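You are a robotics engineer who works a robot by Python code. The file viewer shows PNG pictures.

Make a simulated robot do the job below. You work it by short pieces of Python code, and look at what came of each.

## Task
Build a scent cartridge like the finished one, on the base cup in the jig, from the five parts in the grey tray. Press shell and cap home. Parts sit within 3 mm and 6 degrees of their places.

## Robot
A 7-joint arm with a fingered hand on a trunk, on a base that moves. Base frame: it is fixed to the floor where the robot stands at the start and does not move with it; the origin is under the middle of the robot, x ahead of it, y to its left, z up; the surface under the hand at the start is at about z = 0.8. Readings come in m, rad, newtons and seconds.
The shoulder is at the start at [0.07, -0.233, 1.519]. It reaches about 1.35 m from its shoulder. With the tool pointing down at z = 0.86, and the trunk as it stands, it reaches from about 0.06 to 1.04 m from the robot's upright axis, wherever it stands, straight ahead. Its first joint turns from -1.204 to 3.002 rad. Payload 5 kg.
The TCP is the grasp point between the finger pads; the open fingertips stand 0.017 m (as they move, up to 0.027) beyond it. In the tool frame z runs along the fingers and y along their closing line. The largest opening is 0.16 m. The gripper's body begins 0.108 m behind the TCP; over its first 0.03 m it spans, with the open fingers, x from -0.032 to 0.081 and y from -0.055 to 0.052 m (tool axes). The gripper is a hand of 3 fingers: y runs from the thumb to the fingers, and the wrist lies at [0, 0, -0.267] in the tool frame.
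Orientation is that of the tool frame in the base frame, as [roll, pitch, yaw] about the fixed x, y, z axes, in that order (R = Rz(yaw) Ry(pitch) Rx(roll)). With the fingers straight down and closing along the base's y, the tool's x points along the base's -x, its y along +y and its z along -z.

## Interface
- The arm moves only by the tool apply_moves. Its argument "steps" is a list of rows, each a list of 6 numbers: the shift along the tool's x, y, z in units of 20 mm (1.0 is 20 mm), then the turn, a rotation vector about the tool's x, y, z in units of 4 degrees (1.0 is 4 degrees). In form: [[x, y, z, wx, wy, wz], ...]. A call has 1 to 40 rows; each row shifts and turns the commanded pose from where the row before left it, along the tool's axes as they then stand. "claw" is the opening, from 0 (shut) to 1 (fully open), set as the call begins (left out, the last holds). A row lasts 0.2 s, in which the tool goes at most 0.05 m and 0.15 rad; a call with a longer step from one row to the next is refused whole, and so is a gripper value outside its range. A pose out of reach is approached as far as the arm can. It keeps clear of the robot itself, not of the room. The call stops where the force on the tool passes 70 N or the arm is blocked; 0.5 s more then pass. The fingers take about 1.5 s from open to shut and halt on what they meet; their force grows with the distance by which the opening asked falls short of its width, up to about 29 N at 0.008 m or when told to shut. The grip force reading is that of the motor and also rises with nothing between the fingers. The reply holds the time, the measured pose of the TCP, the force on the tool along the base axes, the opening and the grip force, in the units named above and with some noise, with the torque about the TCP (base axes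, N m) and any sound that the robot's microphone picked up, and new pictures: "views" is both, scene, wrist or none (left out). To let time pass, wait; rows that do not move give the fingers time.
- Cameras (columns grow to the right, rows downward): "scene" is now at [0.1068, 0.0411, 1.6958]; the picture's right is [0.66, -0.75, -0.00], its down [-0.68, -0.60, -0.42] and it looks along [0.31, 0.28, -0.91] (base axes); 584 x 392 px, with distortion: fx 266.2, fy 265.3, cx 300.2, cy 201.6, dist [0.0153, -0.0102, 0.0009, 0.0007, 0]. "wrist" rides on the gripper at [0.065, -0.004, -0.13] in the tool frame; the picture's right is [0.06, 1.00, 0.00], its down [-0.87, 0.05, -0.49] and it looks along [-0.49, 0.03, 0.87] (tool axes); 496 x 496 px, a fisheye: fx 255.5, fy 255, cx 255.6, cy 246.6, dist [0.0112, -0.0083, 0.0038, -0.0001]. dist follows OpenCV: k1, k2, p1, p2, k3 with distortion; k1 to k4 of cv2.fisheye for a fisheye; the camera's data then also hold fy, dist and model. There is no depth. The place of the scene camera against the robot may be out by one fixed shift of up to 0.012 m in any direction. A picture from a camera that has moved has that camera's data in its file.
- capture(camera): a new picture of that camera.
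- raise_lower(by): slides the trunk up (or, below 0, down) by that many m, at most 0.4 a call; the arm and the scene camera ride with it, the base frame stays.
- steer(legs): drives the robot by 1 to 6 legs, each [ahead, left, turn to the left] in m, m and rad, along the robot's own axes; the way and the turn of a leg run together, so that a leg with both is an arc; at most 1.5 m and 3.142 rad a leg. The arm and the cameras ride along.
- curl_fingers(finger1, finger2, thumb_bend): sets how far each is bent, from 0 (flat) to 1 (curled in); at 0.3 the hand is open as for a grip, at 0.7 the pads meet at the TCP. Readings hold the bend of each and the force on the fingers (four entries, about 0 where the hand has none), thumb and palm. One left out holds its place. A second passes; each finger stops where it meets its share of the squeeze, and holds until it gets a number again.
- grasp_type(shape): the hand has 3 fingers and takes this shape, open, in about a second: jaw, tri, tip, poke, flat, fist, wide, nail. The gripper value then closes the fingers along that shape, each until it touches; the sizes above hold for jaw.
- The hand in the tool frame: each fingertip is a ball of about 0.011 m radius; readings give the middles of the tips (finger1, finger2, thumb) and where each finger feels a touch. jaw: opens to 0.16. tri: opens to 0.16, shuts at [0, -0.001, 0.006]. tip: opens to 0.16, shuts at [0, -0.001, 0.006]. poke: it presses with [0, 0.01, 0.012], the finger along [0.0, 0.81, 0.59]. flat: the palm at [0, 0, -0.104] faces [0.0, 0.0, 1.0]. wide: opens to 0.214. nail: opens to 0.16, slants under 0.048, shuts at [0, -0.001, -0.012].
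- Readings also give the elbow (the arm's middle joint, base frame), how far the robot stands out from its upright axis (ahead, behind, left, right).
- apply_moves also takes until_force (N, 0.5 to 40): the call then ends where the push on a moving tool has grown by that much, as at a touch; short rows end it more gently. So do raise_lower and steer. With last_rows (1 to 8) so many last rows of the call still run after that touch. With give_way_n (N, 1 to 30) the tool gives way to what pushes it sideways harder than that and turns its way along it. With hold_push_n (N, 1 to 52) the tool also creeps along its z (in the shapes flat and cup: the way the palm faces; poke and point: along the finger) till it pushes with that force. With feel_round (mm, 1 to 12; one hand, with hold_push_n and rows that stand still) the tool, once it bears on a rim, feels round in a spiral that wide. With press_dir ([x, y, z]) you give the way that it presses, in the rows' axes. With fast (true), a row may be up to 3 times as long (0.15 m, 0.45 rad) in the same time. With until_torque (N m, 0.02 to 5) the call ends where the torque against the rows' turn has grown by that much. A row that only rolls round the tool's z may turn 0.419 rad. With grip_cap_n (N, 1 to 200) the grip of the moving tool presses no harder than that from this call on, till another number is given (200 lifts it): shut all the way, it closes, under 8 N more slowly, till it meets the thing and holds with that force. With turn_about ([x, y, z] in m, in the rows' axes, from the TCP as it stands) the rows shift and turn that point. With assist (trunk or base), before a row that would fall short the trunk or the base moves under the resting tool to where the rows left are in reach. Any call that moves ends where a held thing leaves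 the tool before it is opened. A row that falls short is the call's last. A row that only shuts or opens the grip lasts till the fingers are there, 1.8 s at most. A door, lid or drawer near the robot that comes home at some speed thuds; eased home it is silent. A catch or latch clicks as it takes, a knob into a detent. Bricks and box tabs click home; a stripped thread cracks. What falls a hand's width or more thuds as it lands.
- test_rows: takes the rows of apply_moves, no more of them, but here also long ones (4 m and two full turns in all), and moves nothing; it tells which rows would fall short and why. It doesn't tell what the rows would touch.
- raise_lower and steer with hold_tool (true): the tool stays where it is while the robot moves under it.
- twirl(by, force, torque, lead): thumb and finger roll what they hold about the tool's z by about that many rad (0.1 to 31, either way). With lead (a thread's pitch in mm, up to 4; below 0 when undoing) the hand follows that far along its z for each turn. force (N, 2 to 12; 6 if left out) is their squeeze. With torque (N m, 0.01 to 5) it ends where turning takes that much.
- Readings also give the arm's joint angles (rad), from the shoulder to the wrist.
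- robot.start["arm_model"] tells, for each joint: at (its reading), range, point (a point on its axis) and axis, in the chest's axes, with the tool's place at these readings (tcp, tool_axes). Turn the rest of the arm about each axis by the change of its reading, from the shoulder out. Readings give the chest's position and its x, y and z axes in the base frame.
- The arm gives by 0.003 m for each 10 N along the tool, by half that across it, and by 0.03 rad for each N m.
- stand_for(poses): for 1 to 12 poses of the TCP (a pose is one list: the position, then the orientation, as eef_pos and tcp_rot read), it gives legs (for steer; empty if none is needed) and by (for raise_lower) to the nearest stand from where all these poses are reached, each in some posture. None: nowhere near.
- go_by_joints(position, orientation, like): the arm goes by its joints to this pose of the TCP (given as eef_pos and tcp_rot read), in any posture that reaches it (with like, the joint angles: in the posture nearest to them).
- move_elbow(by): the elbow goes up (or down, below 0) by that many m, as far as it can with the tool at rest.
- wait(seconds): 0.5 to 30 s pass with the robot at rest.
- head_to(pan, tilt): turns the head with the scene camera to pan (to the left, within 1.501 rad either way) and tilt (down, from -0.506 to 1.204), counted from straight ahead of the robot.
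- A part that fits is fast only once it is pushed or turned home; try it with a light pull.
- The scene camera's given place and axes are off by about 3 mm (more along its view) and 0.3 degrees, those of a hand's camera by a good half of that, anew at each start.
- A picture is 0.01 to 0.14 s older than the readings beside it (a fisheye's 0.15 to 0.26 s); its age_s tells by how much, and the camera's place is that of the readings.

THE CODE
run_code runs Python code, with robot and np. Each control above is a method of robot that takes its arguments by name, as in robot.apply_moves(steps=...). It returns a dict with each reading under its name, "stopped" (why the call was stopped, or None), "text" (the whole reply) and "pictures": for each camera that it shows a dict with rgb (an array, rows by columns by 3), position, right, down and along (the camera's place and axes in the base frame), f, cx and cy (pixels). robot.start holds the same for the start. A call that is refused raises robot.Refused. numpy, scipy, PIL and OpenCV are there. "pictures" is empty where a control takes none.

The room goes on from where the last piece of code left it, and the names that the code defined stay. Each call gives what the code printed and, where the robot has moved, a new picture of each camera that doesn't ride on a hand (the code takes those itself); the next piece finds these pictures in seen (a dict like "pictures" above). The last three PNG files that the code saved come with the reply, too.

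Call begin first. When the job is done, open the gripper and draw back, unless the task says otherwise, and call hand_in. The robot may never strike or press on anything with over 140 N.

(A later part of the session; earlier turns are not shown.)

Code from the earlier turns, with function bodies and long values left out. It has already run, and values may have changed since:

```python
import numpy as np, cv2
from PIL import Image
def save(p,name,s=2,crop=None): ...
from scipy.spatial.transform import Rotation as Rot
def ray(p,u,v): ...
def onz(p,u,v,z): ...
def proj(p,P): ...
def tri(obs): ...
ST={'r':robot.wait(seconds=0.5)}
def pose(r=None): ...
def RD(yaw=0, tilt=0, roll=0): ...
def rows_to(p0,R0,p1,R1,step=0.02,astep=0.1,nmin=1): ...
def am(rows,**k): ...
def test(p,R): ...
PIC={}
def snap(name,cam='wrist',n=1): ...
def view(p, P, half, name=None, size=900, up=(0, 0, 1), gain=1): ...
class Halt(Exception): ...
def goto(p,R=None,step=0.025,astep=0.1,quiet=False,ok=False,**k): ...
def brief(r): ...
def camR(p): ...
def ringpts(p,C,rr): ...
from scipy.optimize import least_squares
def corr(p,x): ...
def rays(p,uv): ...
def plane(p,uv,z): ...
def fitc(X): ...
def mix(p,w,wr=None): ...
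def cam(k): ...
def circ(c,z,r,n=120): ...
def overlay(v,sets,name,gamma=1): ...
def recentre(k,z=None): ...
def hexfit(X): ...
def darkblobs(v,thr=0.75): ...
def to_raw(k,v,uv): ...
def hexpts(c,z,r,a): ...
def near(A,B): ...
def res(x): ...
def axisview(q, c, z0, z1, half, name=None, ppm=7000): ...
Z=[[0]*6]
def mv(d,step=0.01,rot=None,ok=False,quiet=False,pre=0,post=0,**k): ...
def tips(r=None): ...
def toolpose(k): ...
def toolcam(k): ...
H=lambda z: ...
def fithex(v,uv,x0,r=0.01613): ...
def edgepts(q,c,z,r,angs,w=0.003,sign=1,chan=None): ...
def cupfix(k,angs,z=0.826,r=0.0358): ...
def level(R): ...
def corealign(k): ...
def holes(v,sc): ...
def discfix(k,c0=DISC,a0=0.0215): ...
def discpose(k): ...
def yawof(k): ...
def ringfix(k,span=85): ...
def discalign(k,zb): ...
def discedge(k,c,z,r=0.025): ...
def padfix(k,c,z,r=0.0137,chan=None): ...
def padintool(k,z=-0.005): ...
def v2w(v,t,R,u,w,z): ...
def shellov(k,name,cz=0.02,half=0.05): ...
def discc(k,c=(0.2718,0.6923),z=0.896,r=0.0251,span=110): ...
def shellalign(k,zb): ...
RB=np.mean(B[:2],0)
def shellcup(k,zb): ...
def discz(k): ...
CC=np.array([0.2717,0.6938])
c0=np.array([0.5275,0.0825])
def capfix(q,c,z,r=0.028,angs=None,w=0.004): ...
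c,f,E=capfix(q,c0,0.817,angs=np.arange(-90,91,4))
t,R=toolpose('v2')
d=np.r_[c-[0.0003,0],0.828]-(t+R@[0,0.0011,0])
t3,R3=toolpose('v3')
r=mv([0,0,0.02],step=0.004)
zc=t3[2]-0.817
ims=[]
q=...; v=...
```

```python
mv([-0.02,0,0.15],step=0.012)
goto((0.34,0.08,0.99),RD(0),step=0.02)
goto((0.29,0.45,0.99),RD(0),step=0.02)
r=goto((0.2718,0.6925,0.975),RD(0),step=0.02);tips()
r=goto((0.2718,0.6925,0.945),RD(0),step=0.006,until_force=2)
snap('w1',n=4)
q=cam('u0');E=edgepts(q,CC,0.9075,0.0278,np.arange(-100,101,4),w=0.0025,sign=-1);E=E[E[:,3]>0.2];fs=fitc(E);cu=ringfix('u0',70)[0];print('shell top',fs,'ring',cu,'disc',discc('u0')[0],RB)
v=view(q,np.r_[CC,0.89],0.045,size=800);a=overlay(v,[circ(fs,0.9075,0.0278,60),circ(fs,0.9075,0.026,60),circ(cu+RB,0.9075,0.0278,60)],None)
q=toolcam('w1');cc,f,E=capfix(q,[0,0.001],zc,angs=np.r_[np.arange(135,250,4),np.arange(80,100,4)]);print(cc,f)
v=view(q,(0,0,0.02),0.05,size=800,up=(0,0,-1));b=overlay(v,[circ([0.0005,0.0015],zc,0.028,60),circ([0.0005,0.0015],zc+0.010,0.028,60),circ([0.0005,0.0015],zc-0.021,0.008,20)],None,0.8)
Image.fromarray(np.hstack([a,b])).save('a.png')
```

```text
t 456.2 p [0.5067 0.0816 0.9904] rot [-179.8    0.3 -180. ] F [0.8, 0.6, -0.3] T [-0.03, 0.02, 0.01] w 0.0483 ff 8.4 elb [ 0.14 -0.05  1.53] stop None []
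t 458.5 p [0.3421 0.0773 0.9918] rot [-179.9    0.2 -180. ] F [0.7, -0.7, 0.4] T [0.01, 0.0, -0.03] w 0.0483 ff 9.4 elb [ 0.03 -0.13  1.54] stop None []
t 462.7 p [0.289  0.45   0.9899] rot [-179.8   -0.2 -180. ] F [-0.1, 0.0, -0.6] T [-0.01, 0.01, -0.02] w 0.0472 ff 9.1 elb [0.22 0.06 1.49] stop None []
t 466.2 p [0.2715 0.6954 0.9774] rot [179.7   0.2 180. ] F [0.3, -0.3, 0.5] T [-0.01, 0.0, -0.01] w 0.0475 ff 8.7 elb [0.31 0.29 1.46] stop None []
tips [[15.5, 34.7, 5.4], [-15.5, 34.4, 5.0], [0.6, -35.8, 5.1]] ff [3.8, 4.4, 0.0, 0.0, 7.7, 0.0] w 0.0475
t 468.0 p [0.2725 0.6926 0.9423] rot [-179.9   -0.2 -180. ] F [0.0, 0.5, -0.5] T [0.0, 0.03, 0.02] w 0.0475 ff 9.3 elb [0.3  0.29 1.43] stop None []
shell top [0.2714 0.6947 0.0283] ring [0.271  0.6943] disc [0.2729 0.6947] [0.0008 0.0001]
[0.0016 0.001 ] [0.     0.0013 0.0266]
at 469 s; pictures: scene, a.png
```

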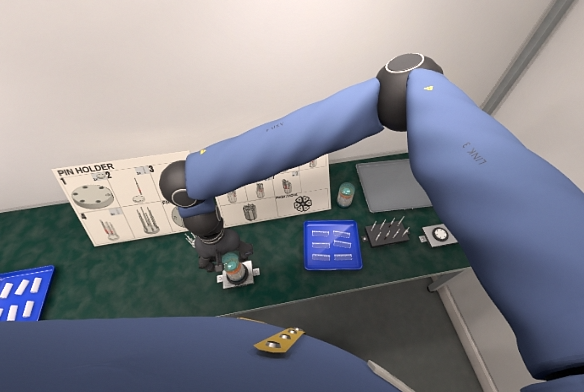

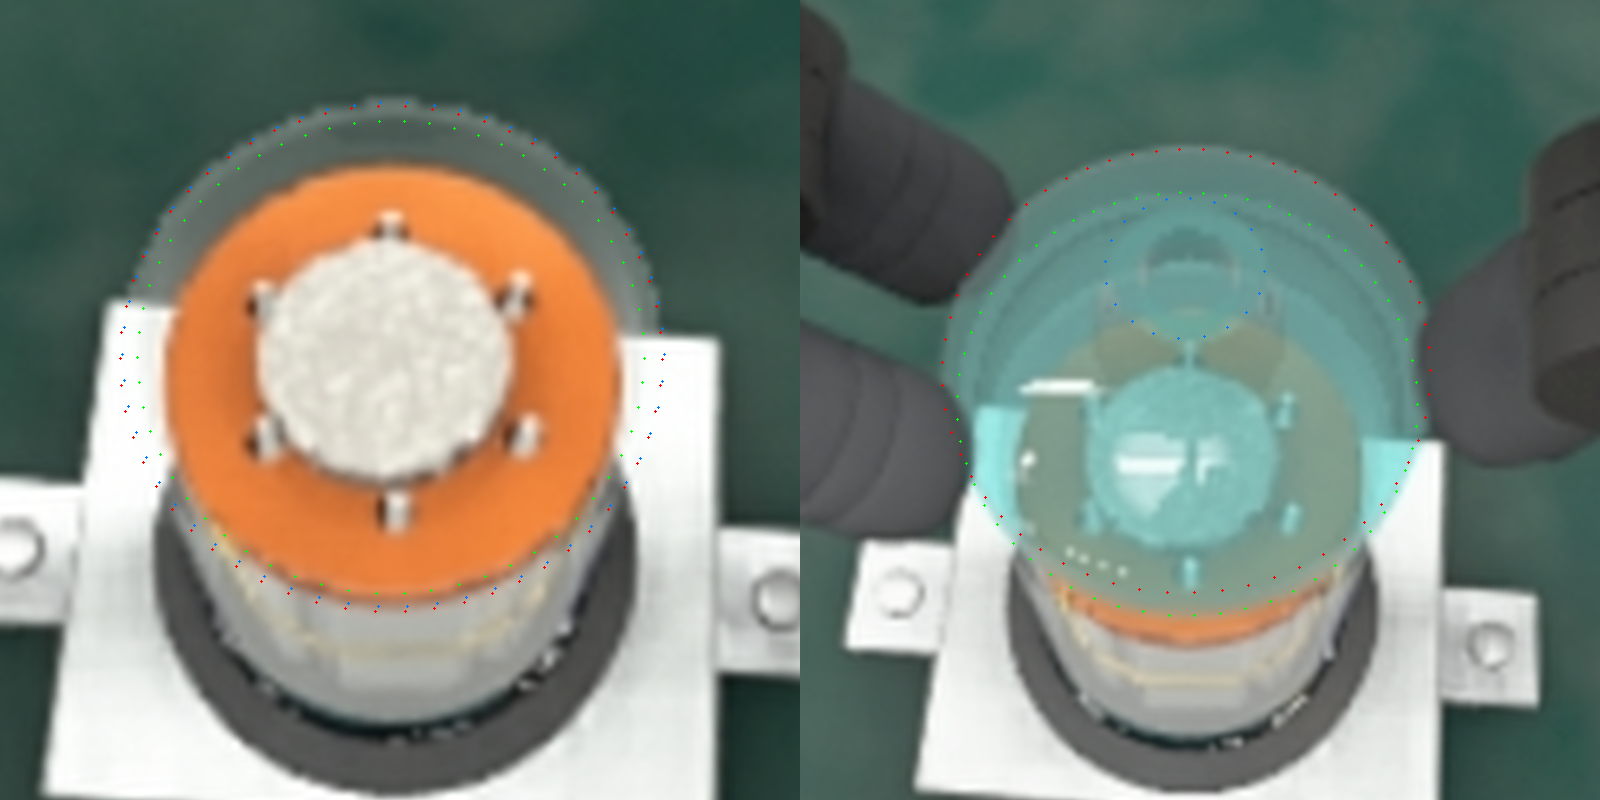

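```python
kb=np.array([0.0003,0.0015,0.0177]);SO=np.array([0.0008,0.0003])
def capalign(k,zb):
    t,R=toolpose(k);c=ringfix(k,70)[0]+SO;b=t+R@kb;d=np.r_[c,zb]-b;print('shell',c,'bottom',b,'d',d*1000,level(R),ST['r']['mean force']);return d
d=capalign('w1',0.911)
mv(d,step=0.003,until_force=1.5)
for i in range(3):
    snap('w2',n=3);d=capalign('w2',0.911)
    if np.hypot(*d[:2])<0.00035:break
    mv([d[0]*.9,d[1]*.9,0],post=1)
r=mv([0,0,-0.012],step=0.0005,until_force=2,ok=True)
snap('w3',n=3);d=capalign('w3',0.9035);tips()
ims=[overlay(view(toolcam(k),(0,0,0.015),0.05,size=800,up=(0,0,-1)),[circ(kb,zc,0.028,60),circ(kb,zc+0.010,0.028,60),circ(kb,zc-0.021,0.008,20)],None,0.8) for k in('w2','w3')]
Image.fromarray(np.hstack(ims)).save('a.png')
```

```text
shell [0.2717 0.694 ] bottom [0.272  0.694  0.9245] d [ -0.2597   0.0045 -13.4607] [ 0.08   -0.1935  0.    ] [-0.26, -0.14, -0.45]
t 470.0 p [0.2719 0.6935 0.9273] rot [-179.9   -0.2 -180. ] F [0.5, 0.7, -0.8] T [-0.03, 0.01, 0.06] w 0.0475 ff 9.0 elb [0.3  0.29 1.42] stop None []
shell [0.2713 0.6937] bottom [0.2716 0.6943 0.9094] d [-0.2905 -0.5665  1.559 ] [ 0.0772 -0.1801  0.    ] [-0.36, -0.18, -0.25]
t 471.0 p [0.2715 0.6924 0.9281] rot [-179.9   -0.2 -180. ] F [1.1, 0.4, 0.2] T [-0.03, -0.03, 0.01] w 0.0475 ff 9.1 elb [0.29 0.29 1.42] stop None []
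shell [0.2711 0.6945] bottom [0.2712 0.694  0.9104] d [-0.0494  0.4418  0.5637] [ 0.0799 -0.1574  0.    ] [0.2, -0.07, 0.0]
t 472.0 p [0.2719 0.6934 0.9281] rot [-179.9   -0.2 -180. ] F [0.3, -0.3, 0.5] T [0.0, -0.01, 0.04] w 0.0475 ff 9.1 elb [0.29 0.29 1.42] stop None []
shell [0.2714 0.6951] bottom [0.2717 0.6946 0.9104] d [-0.2732  0.4606  0.6157] [ 0.0306 -0.181   0.    ] [-0.09, -0.17, -0.25]
t 473.0 p [0.2719 0.6934 0.928 ] rot [-179.9   -0.2 -180. ] F [-0.8, 0.3, -0.5] T [-0.01, -0.01, 0.02] w 0.0475 ff 9.1 elb [0.29 0.29 1.42] stop None []
t 475.8 p [0.2711 0.6928 0.9242] rot [-179.9   -0.3 -180. ] F [-0.3, 0.1, 1.0] T [0.0, 0.03, -0.01] w 0.0475 ff 8.7 elb [0.29 0.29 1.42] stop stopped in row 12: the force on the tool changed by as much as was asked; the commanded pose now lies on the row's line, as far along as the tool got []
shell [0.2715 0.6946] bottom [0.2711 0.6943 0.9066] d [ 0.3951  0.276  -3.0535] [ 0.0787 -0.2482  0.    ] [0.14, 0.1, 1.18]
tips [[15.5, 34.7, 5.4], [-15.5, 34.4, 5.0], [0.6, -35.8, 5.1]] ff [4.9, 4.0, 0.1, 0.0, 8.6, 0.1] w 0.0473
at 476 s; pictures: scene, a.png
```

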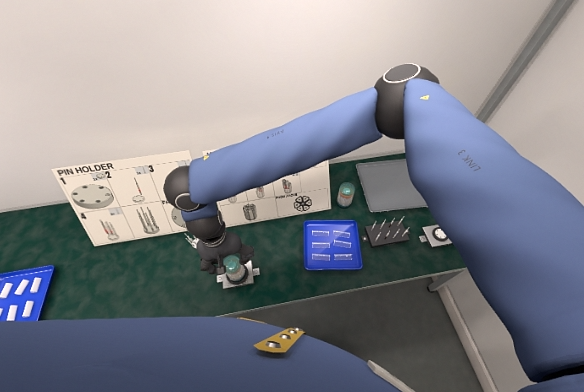

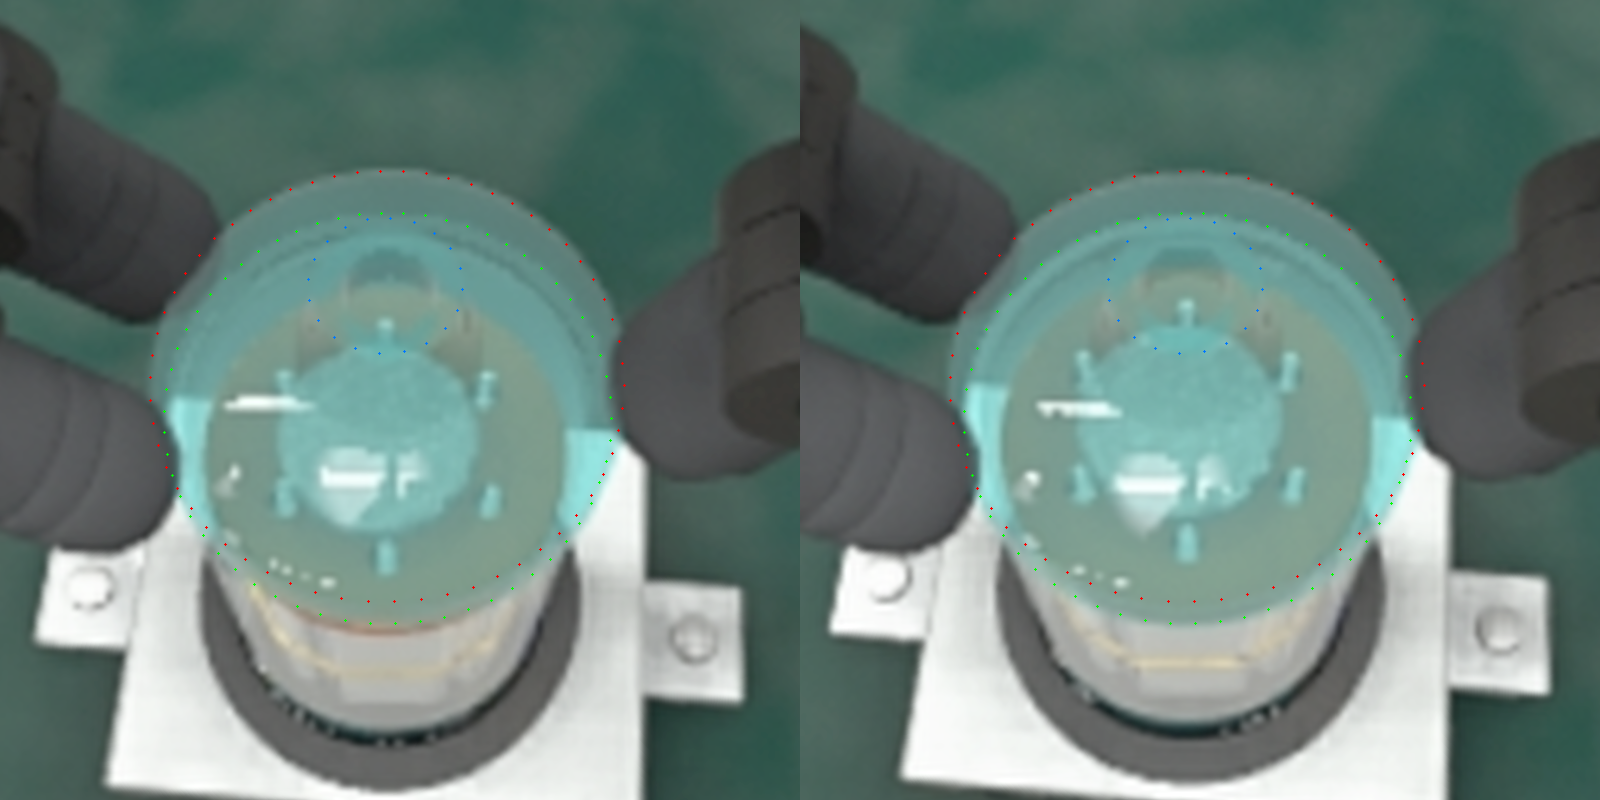

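```python
r=am(Z*3,claw=0.0,grip_cap_n=18);brief(r);tips();print(r.get('touch'))
for F in (4,8):
    r=am(Z*10,hold_push_n=F);brief(r);tips();print(r.get('touch'))
    snap('w4',n=3);d=capalign('w4',0.9035)
    if r['stopped']:break
ims=[overlay(view(toolcam(k),(0,0,0.015),0.05,size=800,up=(0,0,-1)),[circ(kb,zc,0.028,60),circ(kb,zc+0.010,0.028,60),circ(kb,zc-0.021,0.008,20)],None,0.8) for k in('w3','w4')]
Image.fromarray(np.hstack(ims)).save('a.png')
```

```text
t 477.0 p [0.2711 0.6927 0.924 ] rot [-179.9   -0.3 -180. ] F [0.3, 0.6, 1.5] T [0.01, 0.02, 0.03] w 0.0472 ff 17.9 elb [0.29 0.29 1.41] stop None []
tips [[15.5, 34.7, 5.4], [-15.5, 34.4, 5.0], [0.0, -35.1, 5.1]] ff [8.1, 8.5, 0.0, 0.0, 16.5, 0.0] w 0.0472
[[0.0126, 0.0274, 0.0062], [-0.0122, 0.0269, 0.006], [-0.0001, -0.0258, 0.0046]]
t 479.2 p [0.2713 0.6922 0.9231] rot [-179.9   -0.3 -180. ] F [0.0, -0.9, 4.2] T [-0.01, 0.1, 0.02] w 0.0472 ff 17.5 elb [0.29 0.29 1.41] stop None []
tips [[15.5, 34.7, 5.4], [-15.5, 34.4, 5.0], [0.0, -35.1, 5.1]] ff [9.0, 8.5, 0.1, 0.0, 17.4, 0.0] w 0.0472
[[0.0117, 0.0274, 0.0064], [-0.012, 0.0266, 0.0056], [-0.0008, -0.0263, 0.0054]]
shell [0.2715 0.694 ] bottom [0.271  0.6937 0.9055] d [ 0.5047  0.3357 -1.9721] [ 0.0814 -0.3311  0.    ] [0.16, 0.11, 3.62]
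t 481.9 p [0.2708 0.6931 0.9193] rot [ 180.    -0.1 -180. ] F [1.7, 0.1, 9.1] T [0.0, -0.02, 0.02] w 0.0473 ff 17.5 elb [0.3  0.29 1.41] stop None []
tips [[15.5, 34.7, 5.4], [-15.5, 34.4, 5.0], [0.0, -35.1, 5.1]] ff [8.1, 10.5, 0.1, 0.0, 18.8, 0.0] w 0.0473
[[0.0124, 0.0275, 0.0052], [-0.0122, 0.0267, 0.0059], [-0.0001, -0.0262, 0.0047]]
shell [0.2712 0.694 ] bottom [0.2709 0.694  0.9021] d [ 0.3318 -0.0514  1.4082] [-0.0374 -0.0935 -0.    ] [1.59, -0.28, 8.67]
at 482 s; pictures: scene, a.png
```

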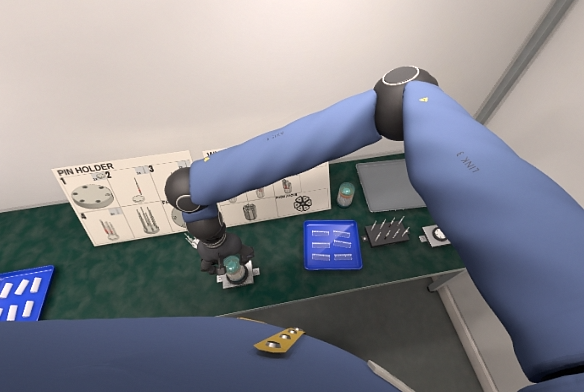

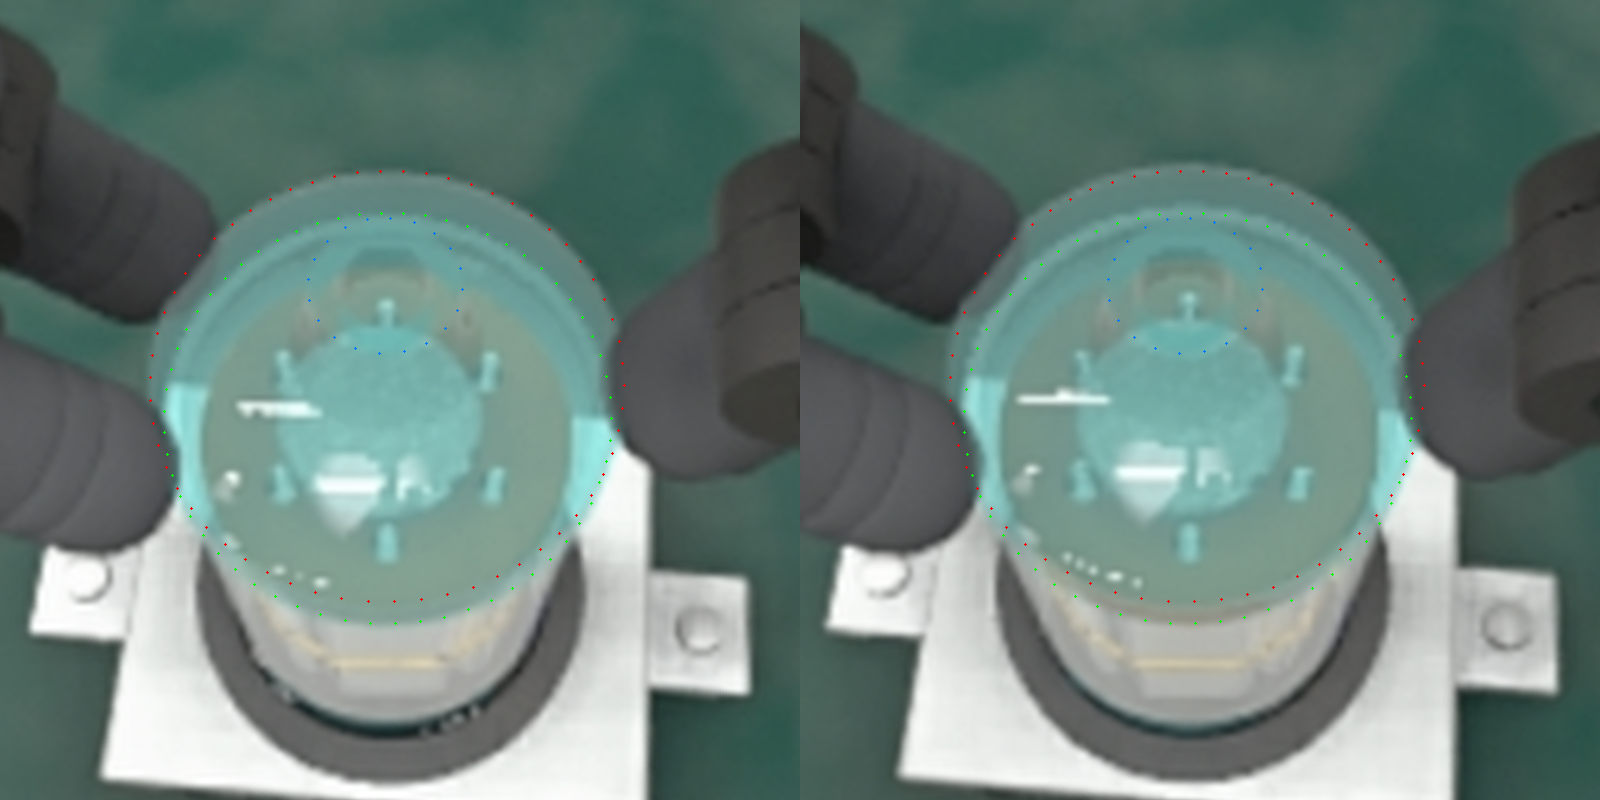

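```python
r=am(Z*3,claw=0.0,grip_cap_n=28);brief(r);tips()
for F in (13,20):
    r=am(Z*10,hold_push_n=F);brief(r);tips();print(r.get('touch'))
    snap('w5',n=3);d=capalign('w5',0.9035)
    if r['stopped']:break
ims=[overlay(view(toolcam(k),(0,0,0.015),0.05,size=800,up=(0,0,-1)),[circ(kb,zc,0.028,60),circ(kb,zc+0.010,0.028,60),circ(kb,zc-0.021,0.008,20)],None,0.8) for k in('w4','w5')]
Image.fromarray(np.hstack(ims)).save('a.png')
```

```text
t 483.1 p [0.2711 0.693  0.9192] rot [ 180.    -0.1 -180. ] F [0.2, -0.5, 4.5] T [0.03, -0.02, -0.05] w 0.0469 ff 28.0 elb [0.3  0.29 1.41] stop None []
tips [[14.9, 33.4, 5.8], [-15.1, 33.1, 5.6], [0.0, -35.1, 5.1]] ff [13.5, 13.9, 0.0, 0.0, 27.6, 0.0] w 0.0469
t 485.3 p [0.2709 0.6931 0.9189] rot [ 180.    -0.1 -180. ] F [1.3, -1.0, 12.3] T [0.0, -0.06, -0.01] w 0.0469 ff 28.0 elb [0.3  0.29 1.41] stop None ['heard: snap']
tips [[14.9, 33.4, 5.8], [-15.3, 33.1, 5.0], [0.0, -35.1, 5.1]] ff [13.6, 14.6, 0.1, 0.0, 28.6, 0.1] w 0.0469
[[0.0118, 0.0268, 0.0061], [-0.0123, 0.0268, 0.005], [-0.0001, -0.0258, 0.005]]
shell [0.2713 0.694 ] bottom [0.271  0.694  0.9017] d [ 0.2758 -0.0114  1.7978] [-0.0319 -0.0839 -0.    ] [1.83, -1.13, 12.19]
t 488.0 p [0.2713 0.6928 0.9197] rot [ 180.    -0.1 -179.9] F [0.9, -0.9, 19.0] T [0.0, -0.02, 0.0] w 0.0474 ff 27.8 elb [0.3  0.29 1.41] stop None []
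tips [[14.9, 33.4, 5.8], [-15.3, 33.1, 5.0], [0.0, -35.1, 5.1]] ff [14.3, 15.3, 0.0, 0.0, 30.1, 0.0] w 0.0474
[[0.0123, 0.0271, 0.0064], [-0.0119, 0.0256, 0.0044], [0.0005, -0.0259, 0.0052]]
shell [0.271  0.6942] bottom [0.2711 0.6942 0.9022] d [-0.0348 -0.0736  1.2932] [ 0.003  -0.1255  0.    ] [1.26, -0.94, 19.27]
at 489 s; pictures: scene, a.png
```

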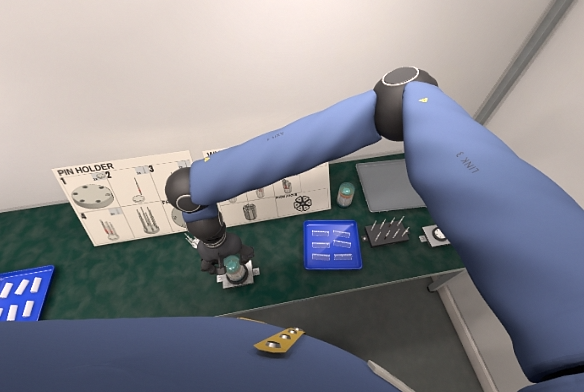

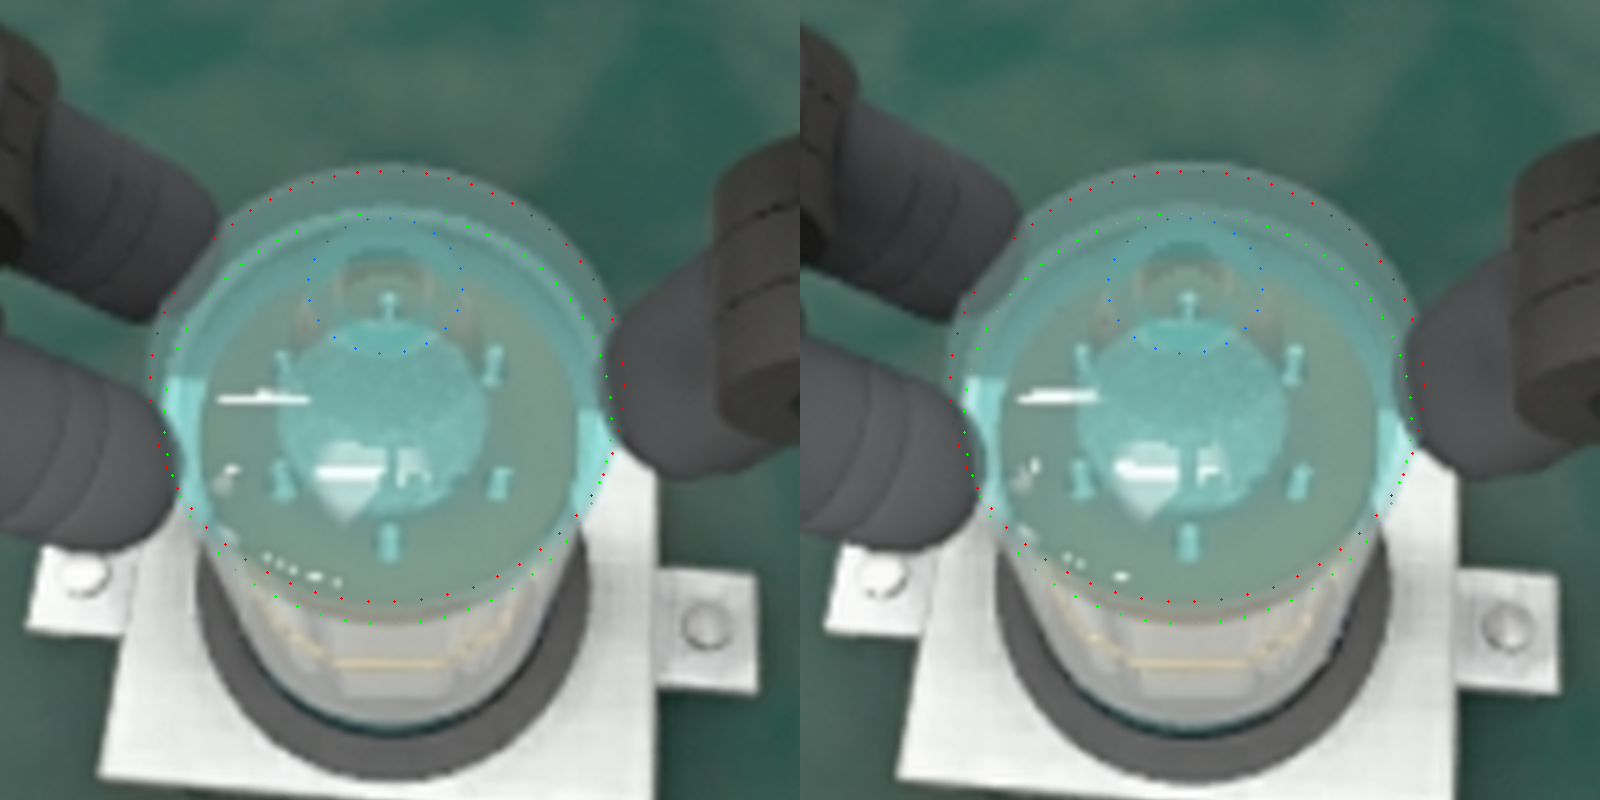

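```python
r=am(Z*8,hold_push_n=1.0,grip_cap_n=14);brief(r)
snap('x0',n=3);print(ST['r']['mean force'],toolpose('x0')[0])
r=mv([0,0,0.003],step=0.0003,until_force=3,ok=True)
snap('x1',n=3);print(ST['r']['mean force'],toolpose('x1')[0])
ims=[overlay(view(toolcam(k),(0,0,0.025),0.05,size=800,up=(0,0,-1)),[circ(kb,zc,0.028,60)],None,0.8) for k in('x0','x1')]
Image.fromarray(np.hstack(ims)).save('a.png')
```

```text
t 490.3 p [0.2712 0.6915 0.9207] rot [ 180.    -0.2 -180. ] F [0.8, -0.6, 1.0] T [0.05, -0.05, -0.06] w 0.0476 ff 13.9 elb [0.29 0.29 1.41] stop None []
[0.9, 0.0, 1.45] [0.2713 0.6918 0.9207]
t 493.2 p [0.2713 0.6931 0.9228] rot [ 180.    -0.2 -180. ] F [-0.3, 0.3, -1.0] T [0.02, 0.0, 0.01] w 0.0475 ff 14.4 elb [0.3  0.29 1.41] stop None []
[-0.08, 0.16, -1.22] [0.2714 0.6931 0.9231]
at 494 s; pictures: scene, a.png
```

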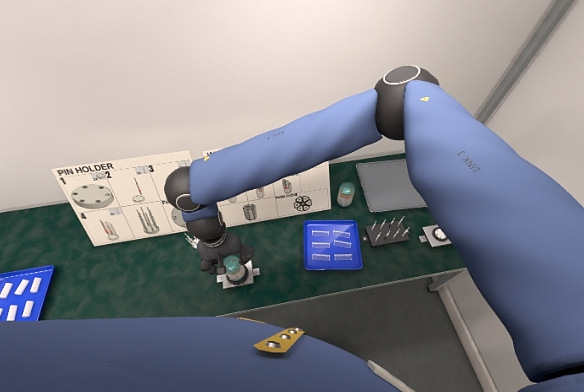

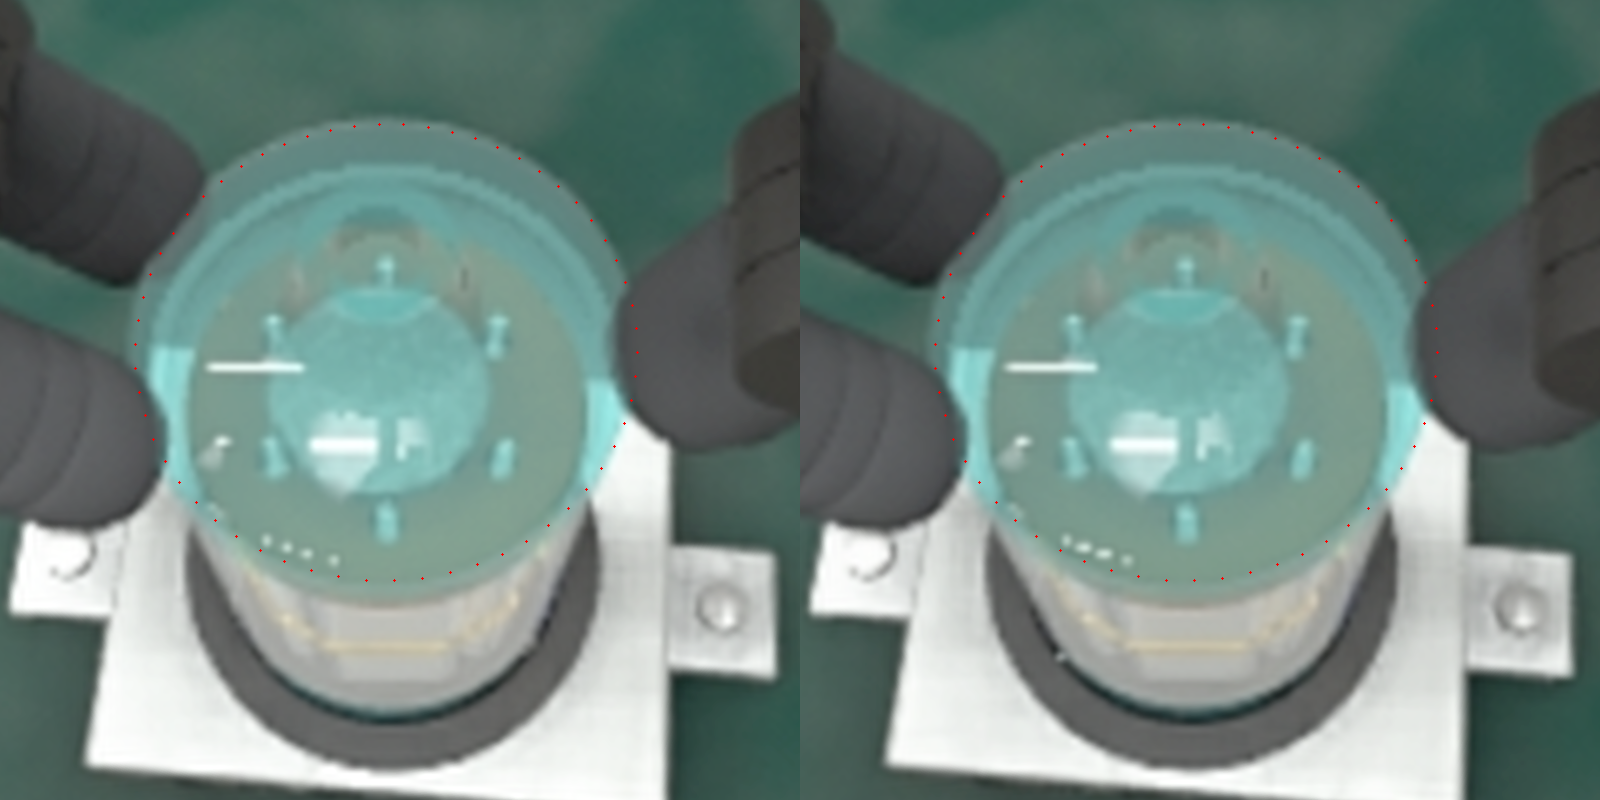

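```python
r=mv([0,0,-0.005],step=0.0004,until_force=3,ok=True)
r=am(Z*6,hold_push_n=6);brief(r)
r=am(Z*6,hold_push_n=1);brief(r)
r=am(Z*5,claw=0.5);brief(r)
mv([0,0,0.06],step=0.008)
am(Z*2,claw=1.0)
snap('y0',n=3)
# same relative view as picture f2 of the finished one
off=np.array([0.42,0.225,0.94])-np.array([0.4805,0.2535,0.8035])
Rz=Rot.from_euler('z',30,degrees=True).as_matrix()
P=np.r_[CC,0.8185]+Rz@off
goto((P[0],P[1],0.985),RD(55,20))
goto(P,RD(55,45),until_force=4);snap('y1',n=4)
a=view(cam('f2'),(0.4805,0.2535,0.8035+0.06),0.075,size=800)['rgb'];b=view(cam('y1'),(*CC,0.8185+0.06),0.075,size=800)['rgb']
Image.fromarray(np.hstack([a,b])).save('a.png');view(cam('y0'),(*CC,0.89),0.05,'b.png');
```

```text
t 495.5 p [0.2713 0.6919 0.9203] rot [-180.    -0.2 -180. ] F [1.4, -0.6, 1.2] T [0.0, -0.04, 0.02] w 0.0473 ff 13.6 elb [0.3  0.29 1.41] stop stopped in row 6: the force on the tool changed by as much as was asked; the commanded pose now lies on the row's line, as far along as the tool got []
t 496.9 p [0.2718 0.693  0.9197] rot [ 180.    -0.1 -180. ] F [1.2, -0.4, 5.1] T [0.0, -0.01, 0.0] w 0.0473 ff 13.8 elb [0.29 0.29 1.41] stop None []
t 498.3 p [0.2717 0.693  0.9202] rot [-180.    -0.2 -180. ] F [0.9, 0.3, 0.9] T [0.02, -0.06, 0.02] w 0.0473 ff 14.3 elb [0.29 0.29 1.41] stop None []
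t 500.5 p [0.2716 0.693  0.9199] rot [-180.    -0.2 -180. ] F [0.6, -0.9, -1.0] T [0.04, 0.01, -0.02] w 0.0794 ff 0.1 elb [0.29 0.29 1.41] stop None []
t 502.5 p [0.2716 0.6933 0.9816] rot [ 180.    -0.2 -180. ] F [-0.6, -0.1, 0.0] T [0.0, -0.02, 0.02] w 0.0794 ff 0.1 elb [0.3  0.28 1.44] stop None []
t 507.8 p [0.2342 0.6388 0.9833] rot [-179.7   19.9 -124.8] F [-0.6, 0.4, 0.0] T [0.0, -0.01, 0.0] w 0.1588 ff 0.1 elb [0.26 0.14 1.45] stop None []
t 509.4 p [0.233  0.637  0.9581] rot [ 179.5   44.7 -125.4] F [0.3, 0.4, -1.0] T [-0.05, -0.01, 0.01] w 0.1588 ff 0.0 elb [ 0.11 -0.01  1.3 ] stop None []
at 510 s; pictures: scene, a.png, b.png
```

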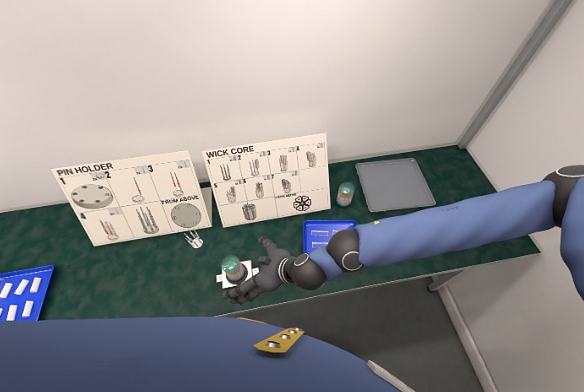

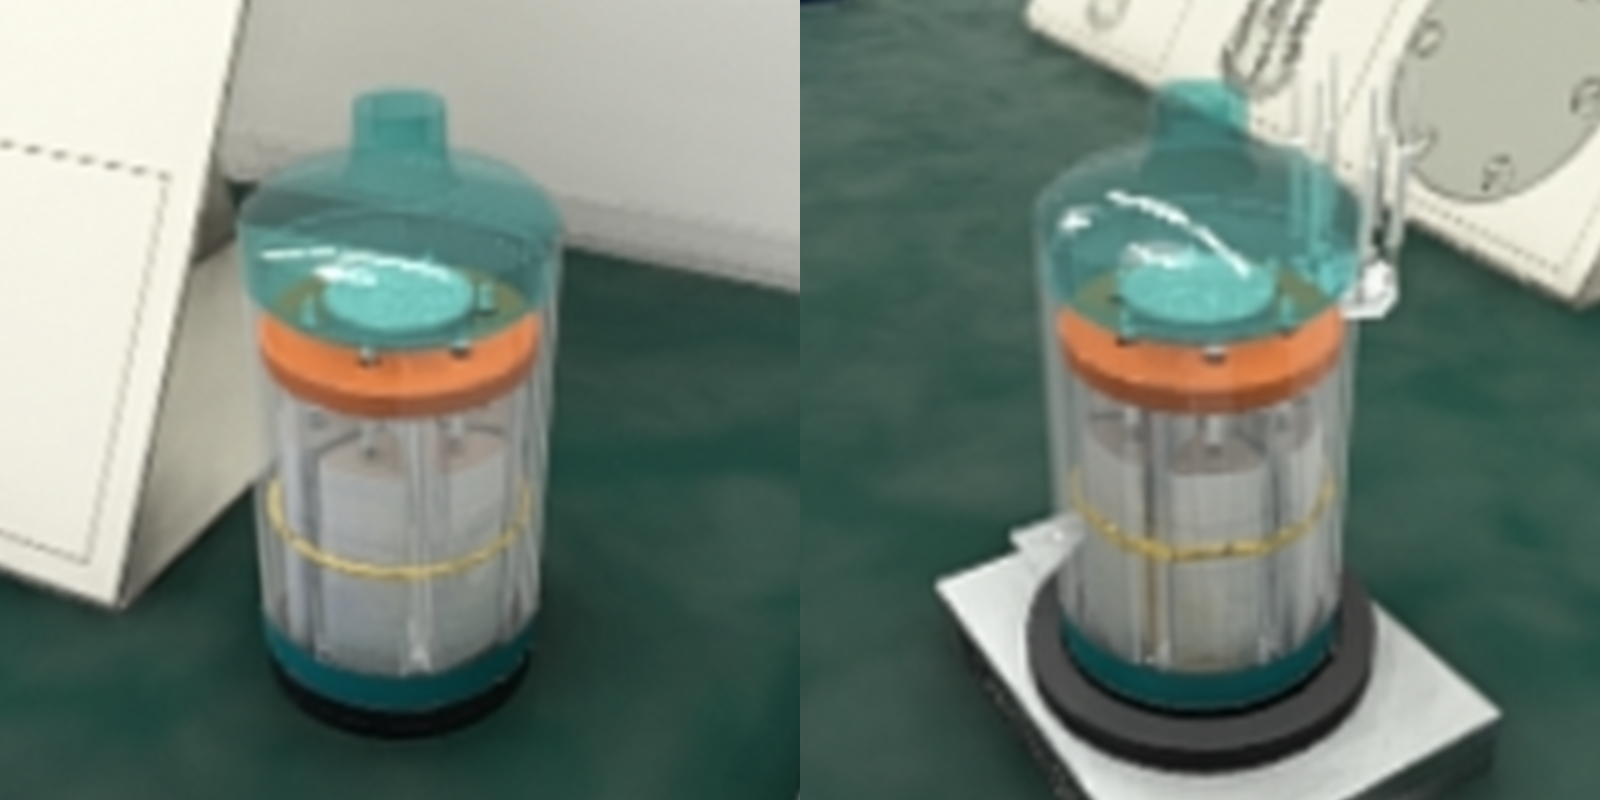

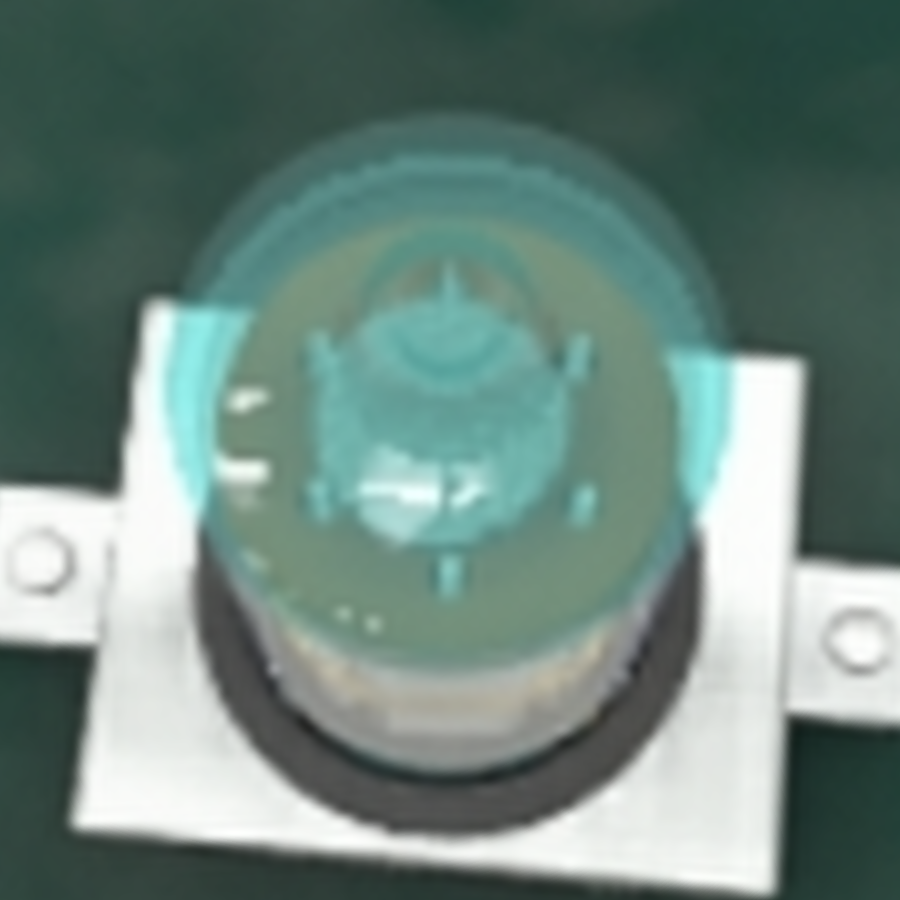

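```python
goto((0.21,0.56,1.05),RD(30,20))
r=goto((0.20,0.42,1.08),RD(0,0))
r=robot.wait(seconds=2);ST['r']=r;print(r['text'])
save(snap('z',cam='scene'),'a.png',3,(130,120,480,320))
```

```text
t 511.8 p [0.2107 0.561  1.0468] rot [-179.9   20.5 -150. ] F [0.4, -0.3, 0.5] T [0.02, 0.0, 0.01] w 0.1588 ff 0.1 elb [0.26 0.13 1.53] stop None []
t 513.6 p [0.1985 0.421  1.0816] rot [ 179.9   -0.4 -179.8] F [0.7, -0.6, 0.5] T [0.02, 0.03, 0.0] w 0.1588 ff 0.0 elb [0.2  0.03 1.6 ] stop None []
time_s: 515.6
eef_pos: [0.1972, 0.4217, 1.0804]
tcp_rot: [3.14, -0.007, -3.136]
force: [0.1, -0.8, 0.5]
mean force: [-0.2, 0.16, -0.06]
ft_torque: [-0.01, 0.0, -0.01]
width: 0.1588
finger_force: 0.0
shape: jaw
bend: [0.3, 0.3, 0.31]
finger forces: [0.0, 0.1, 0.1, 0.0, 0.0, 0.0]
fingertips: [[0.0151, 0.0905, 0.0057], [-0.0151, 0.0904, 0.0057], [-0.0004, -0.0918, 0.0053]]
joint angles: [1.724, 0.086, -1.932, 2.335, -1.215, -0.12, 1.59]
elbow: [0.1995, 0.0309, 1.5965]
trunk travel left (down, up): [-0.914, 0.026]
robot x, y, heading: [-0.1798, 0.5884, -0.602]
stands out: [0.725, 0.28, 0.28, 0.348]
chest position: [-0.1748, 0.5825, 1.5239]
chest axes: [[0.8231, -0.5678, -0.0042], [0.5679, 0.8231, 0.0016], [0.0026, -0.0037, 1.0]]
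head pan, tilt: [0.4, 0.998]
stops so far: 3
at 516 s; pictures: scene, a.png
```

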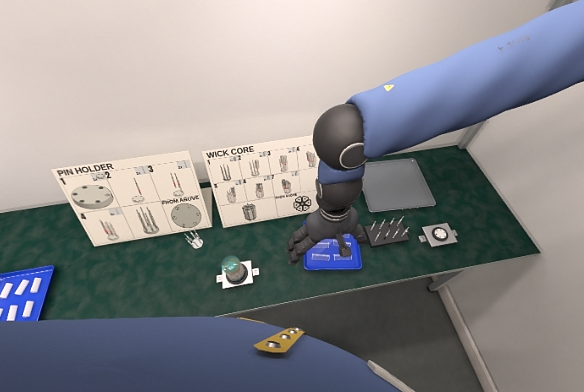

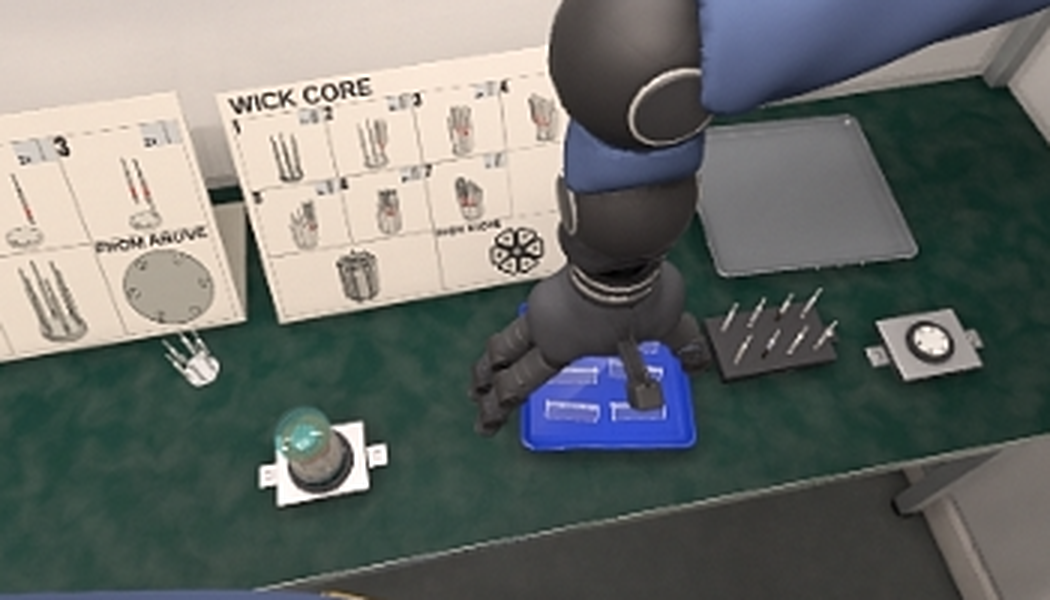

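Request:
hand_in()

```text
Handed in.
```

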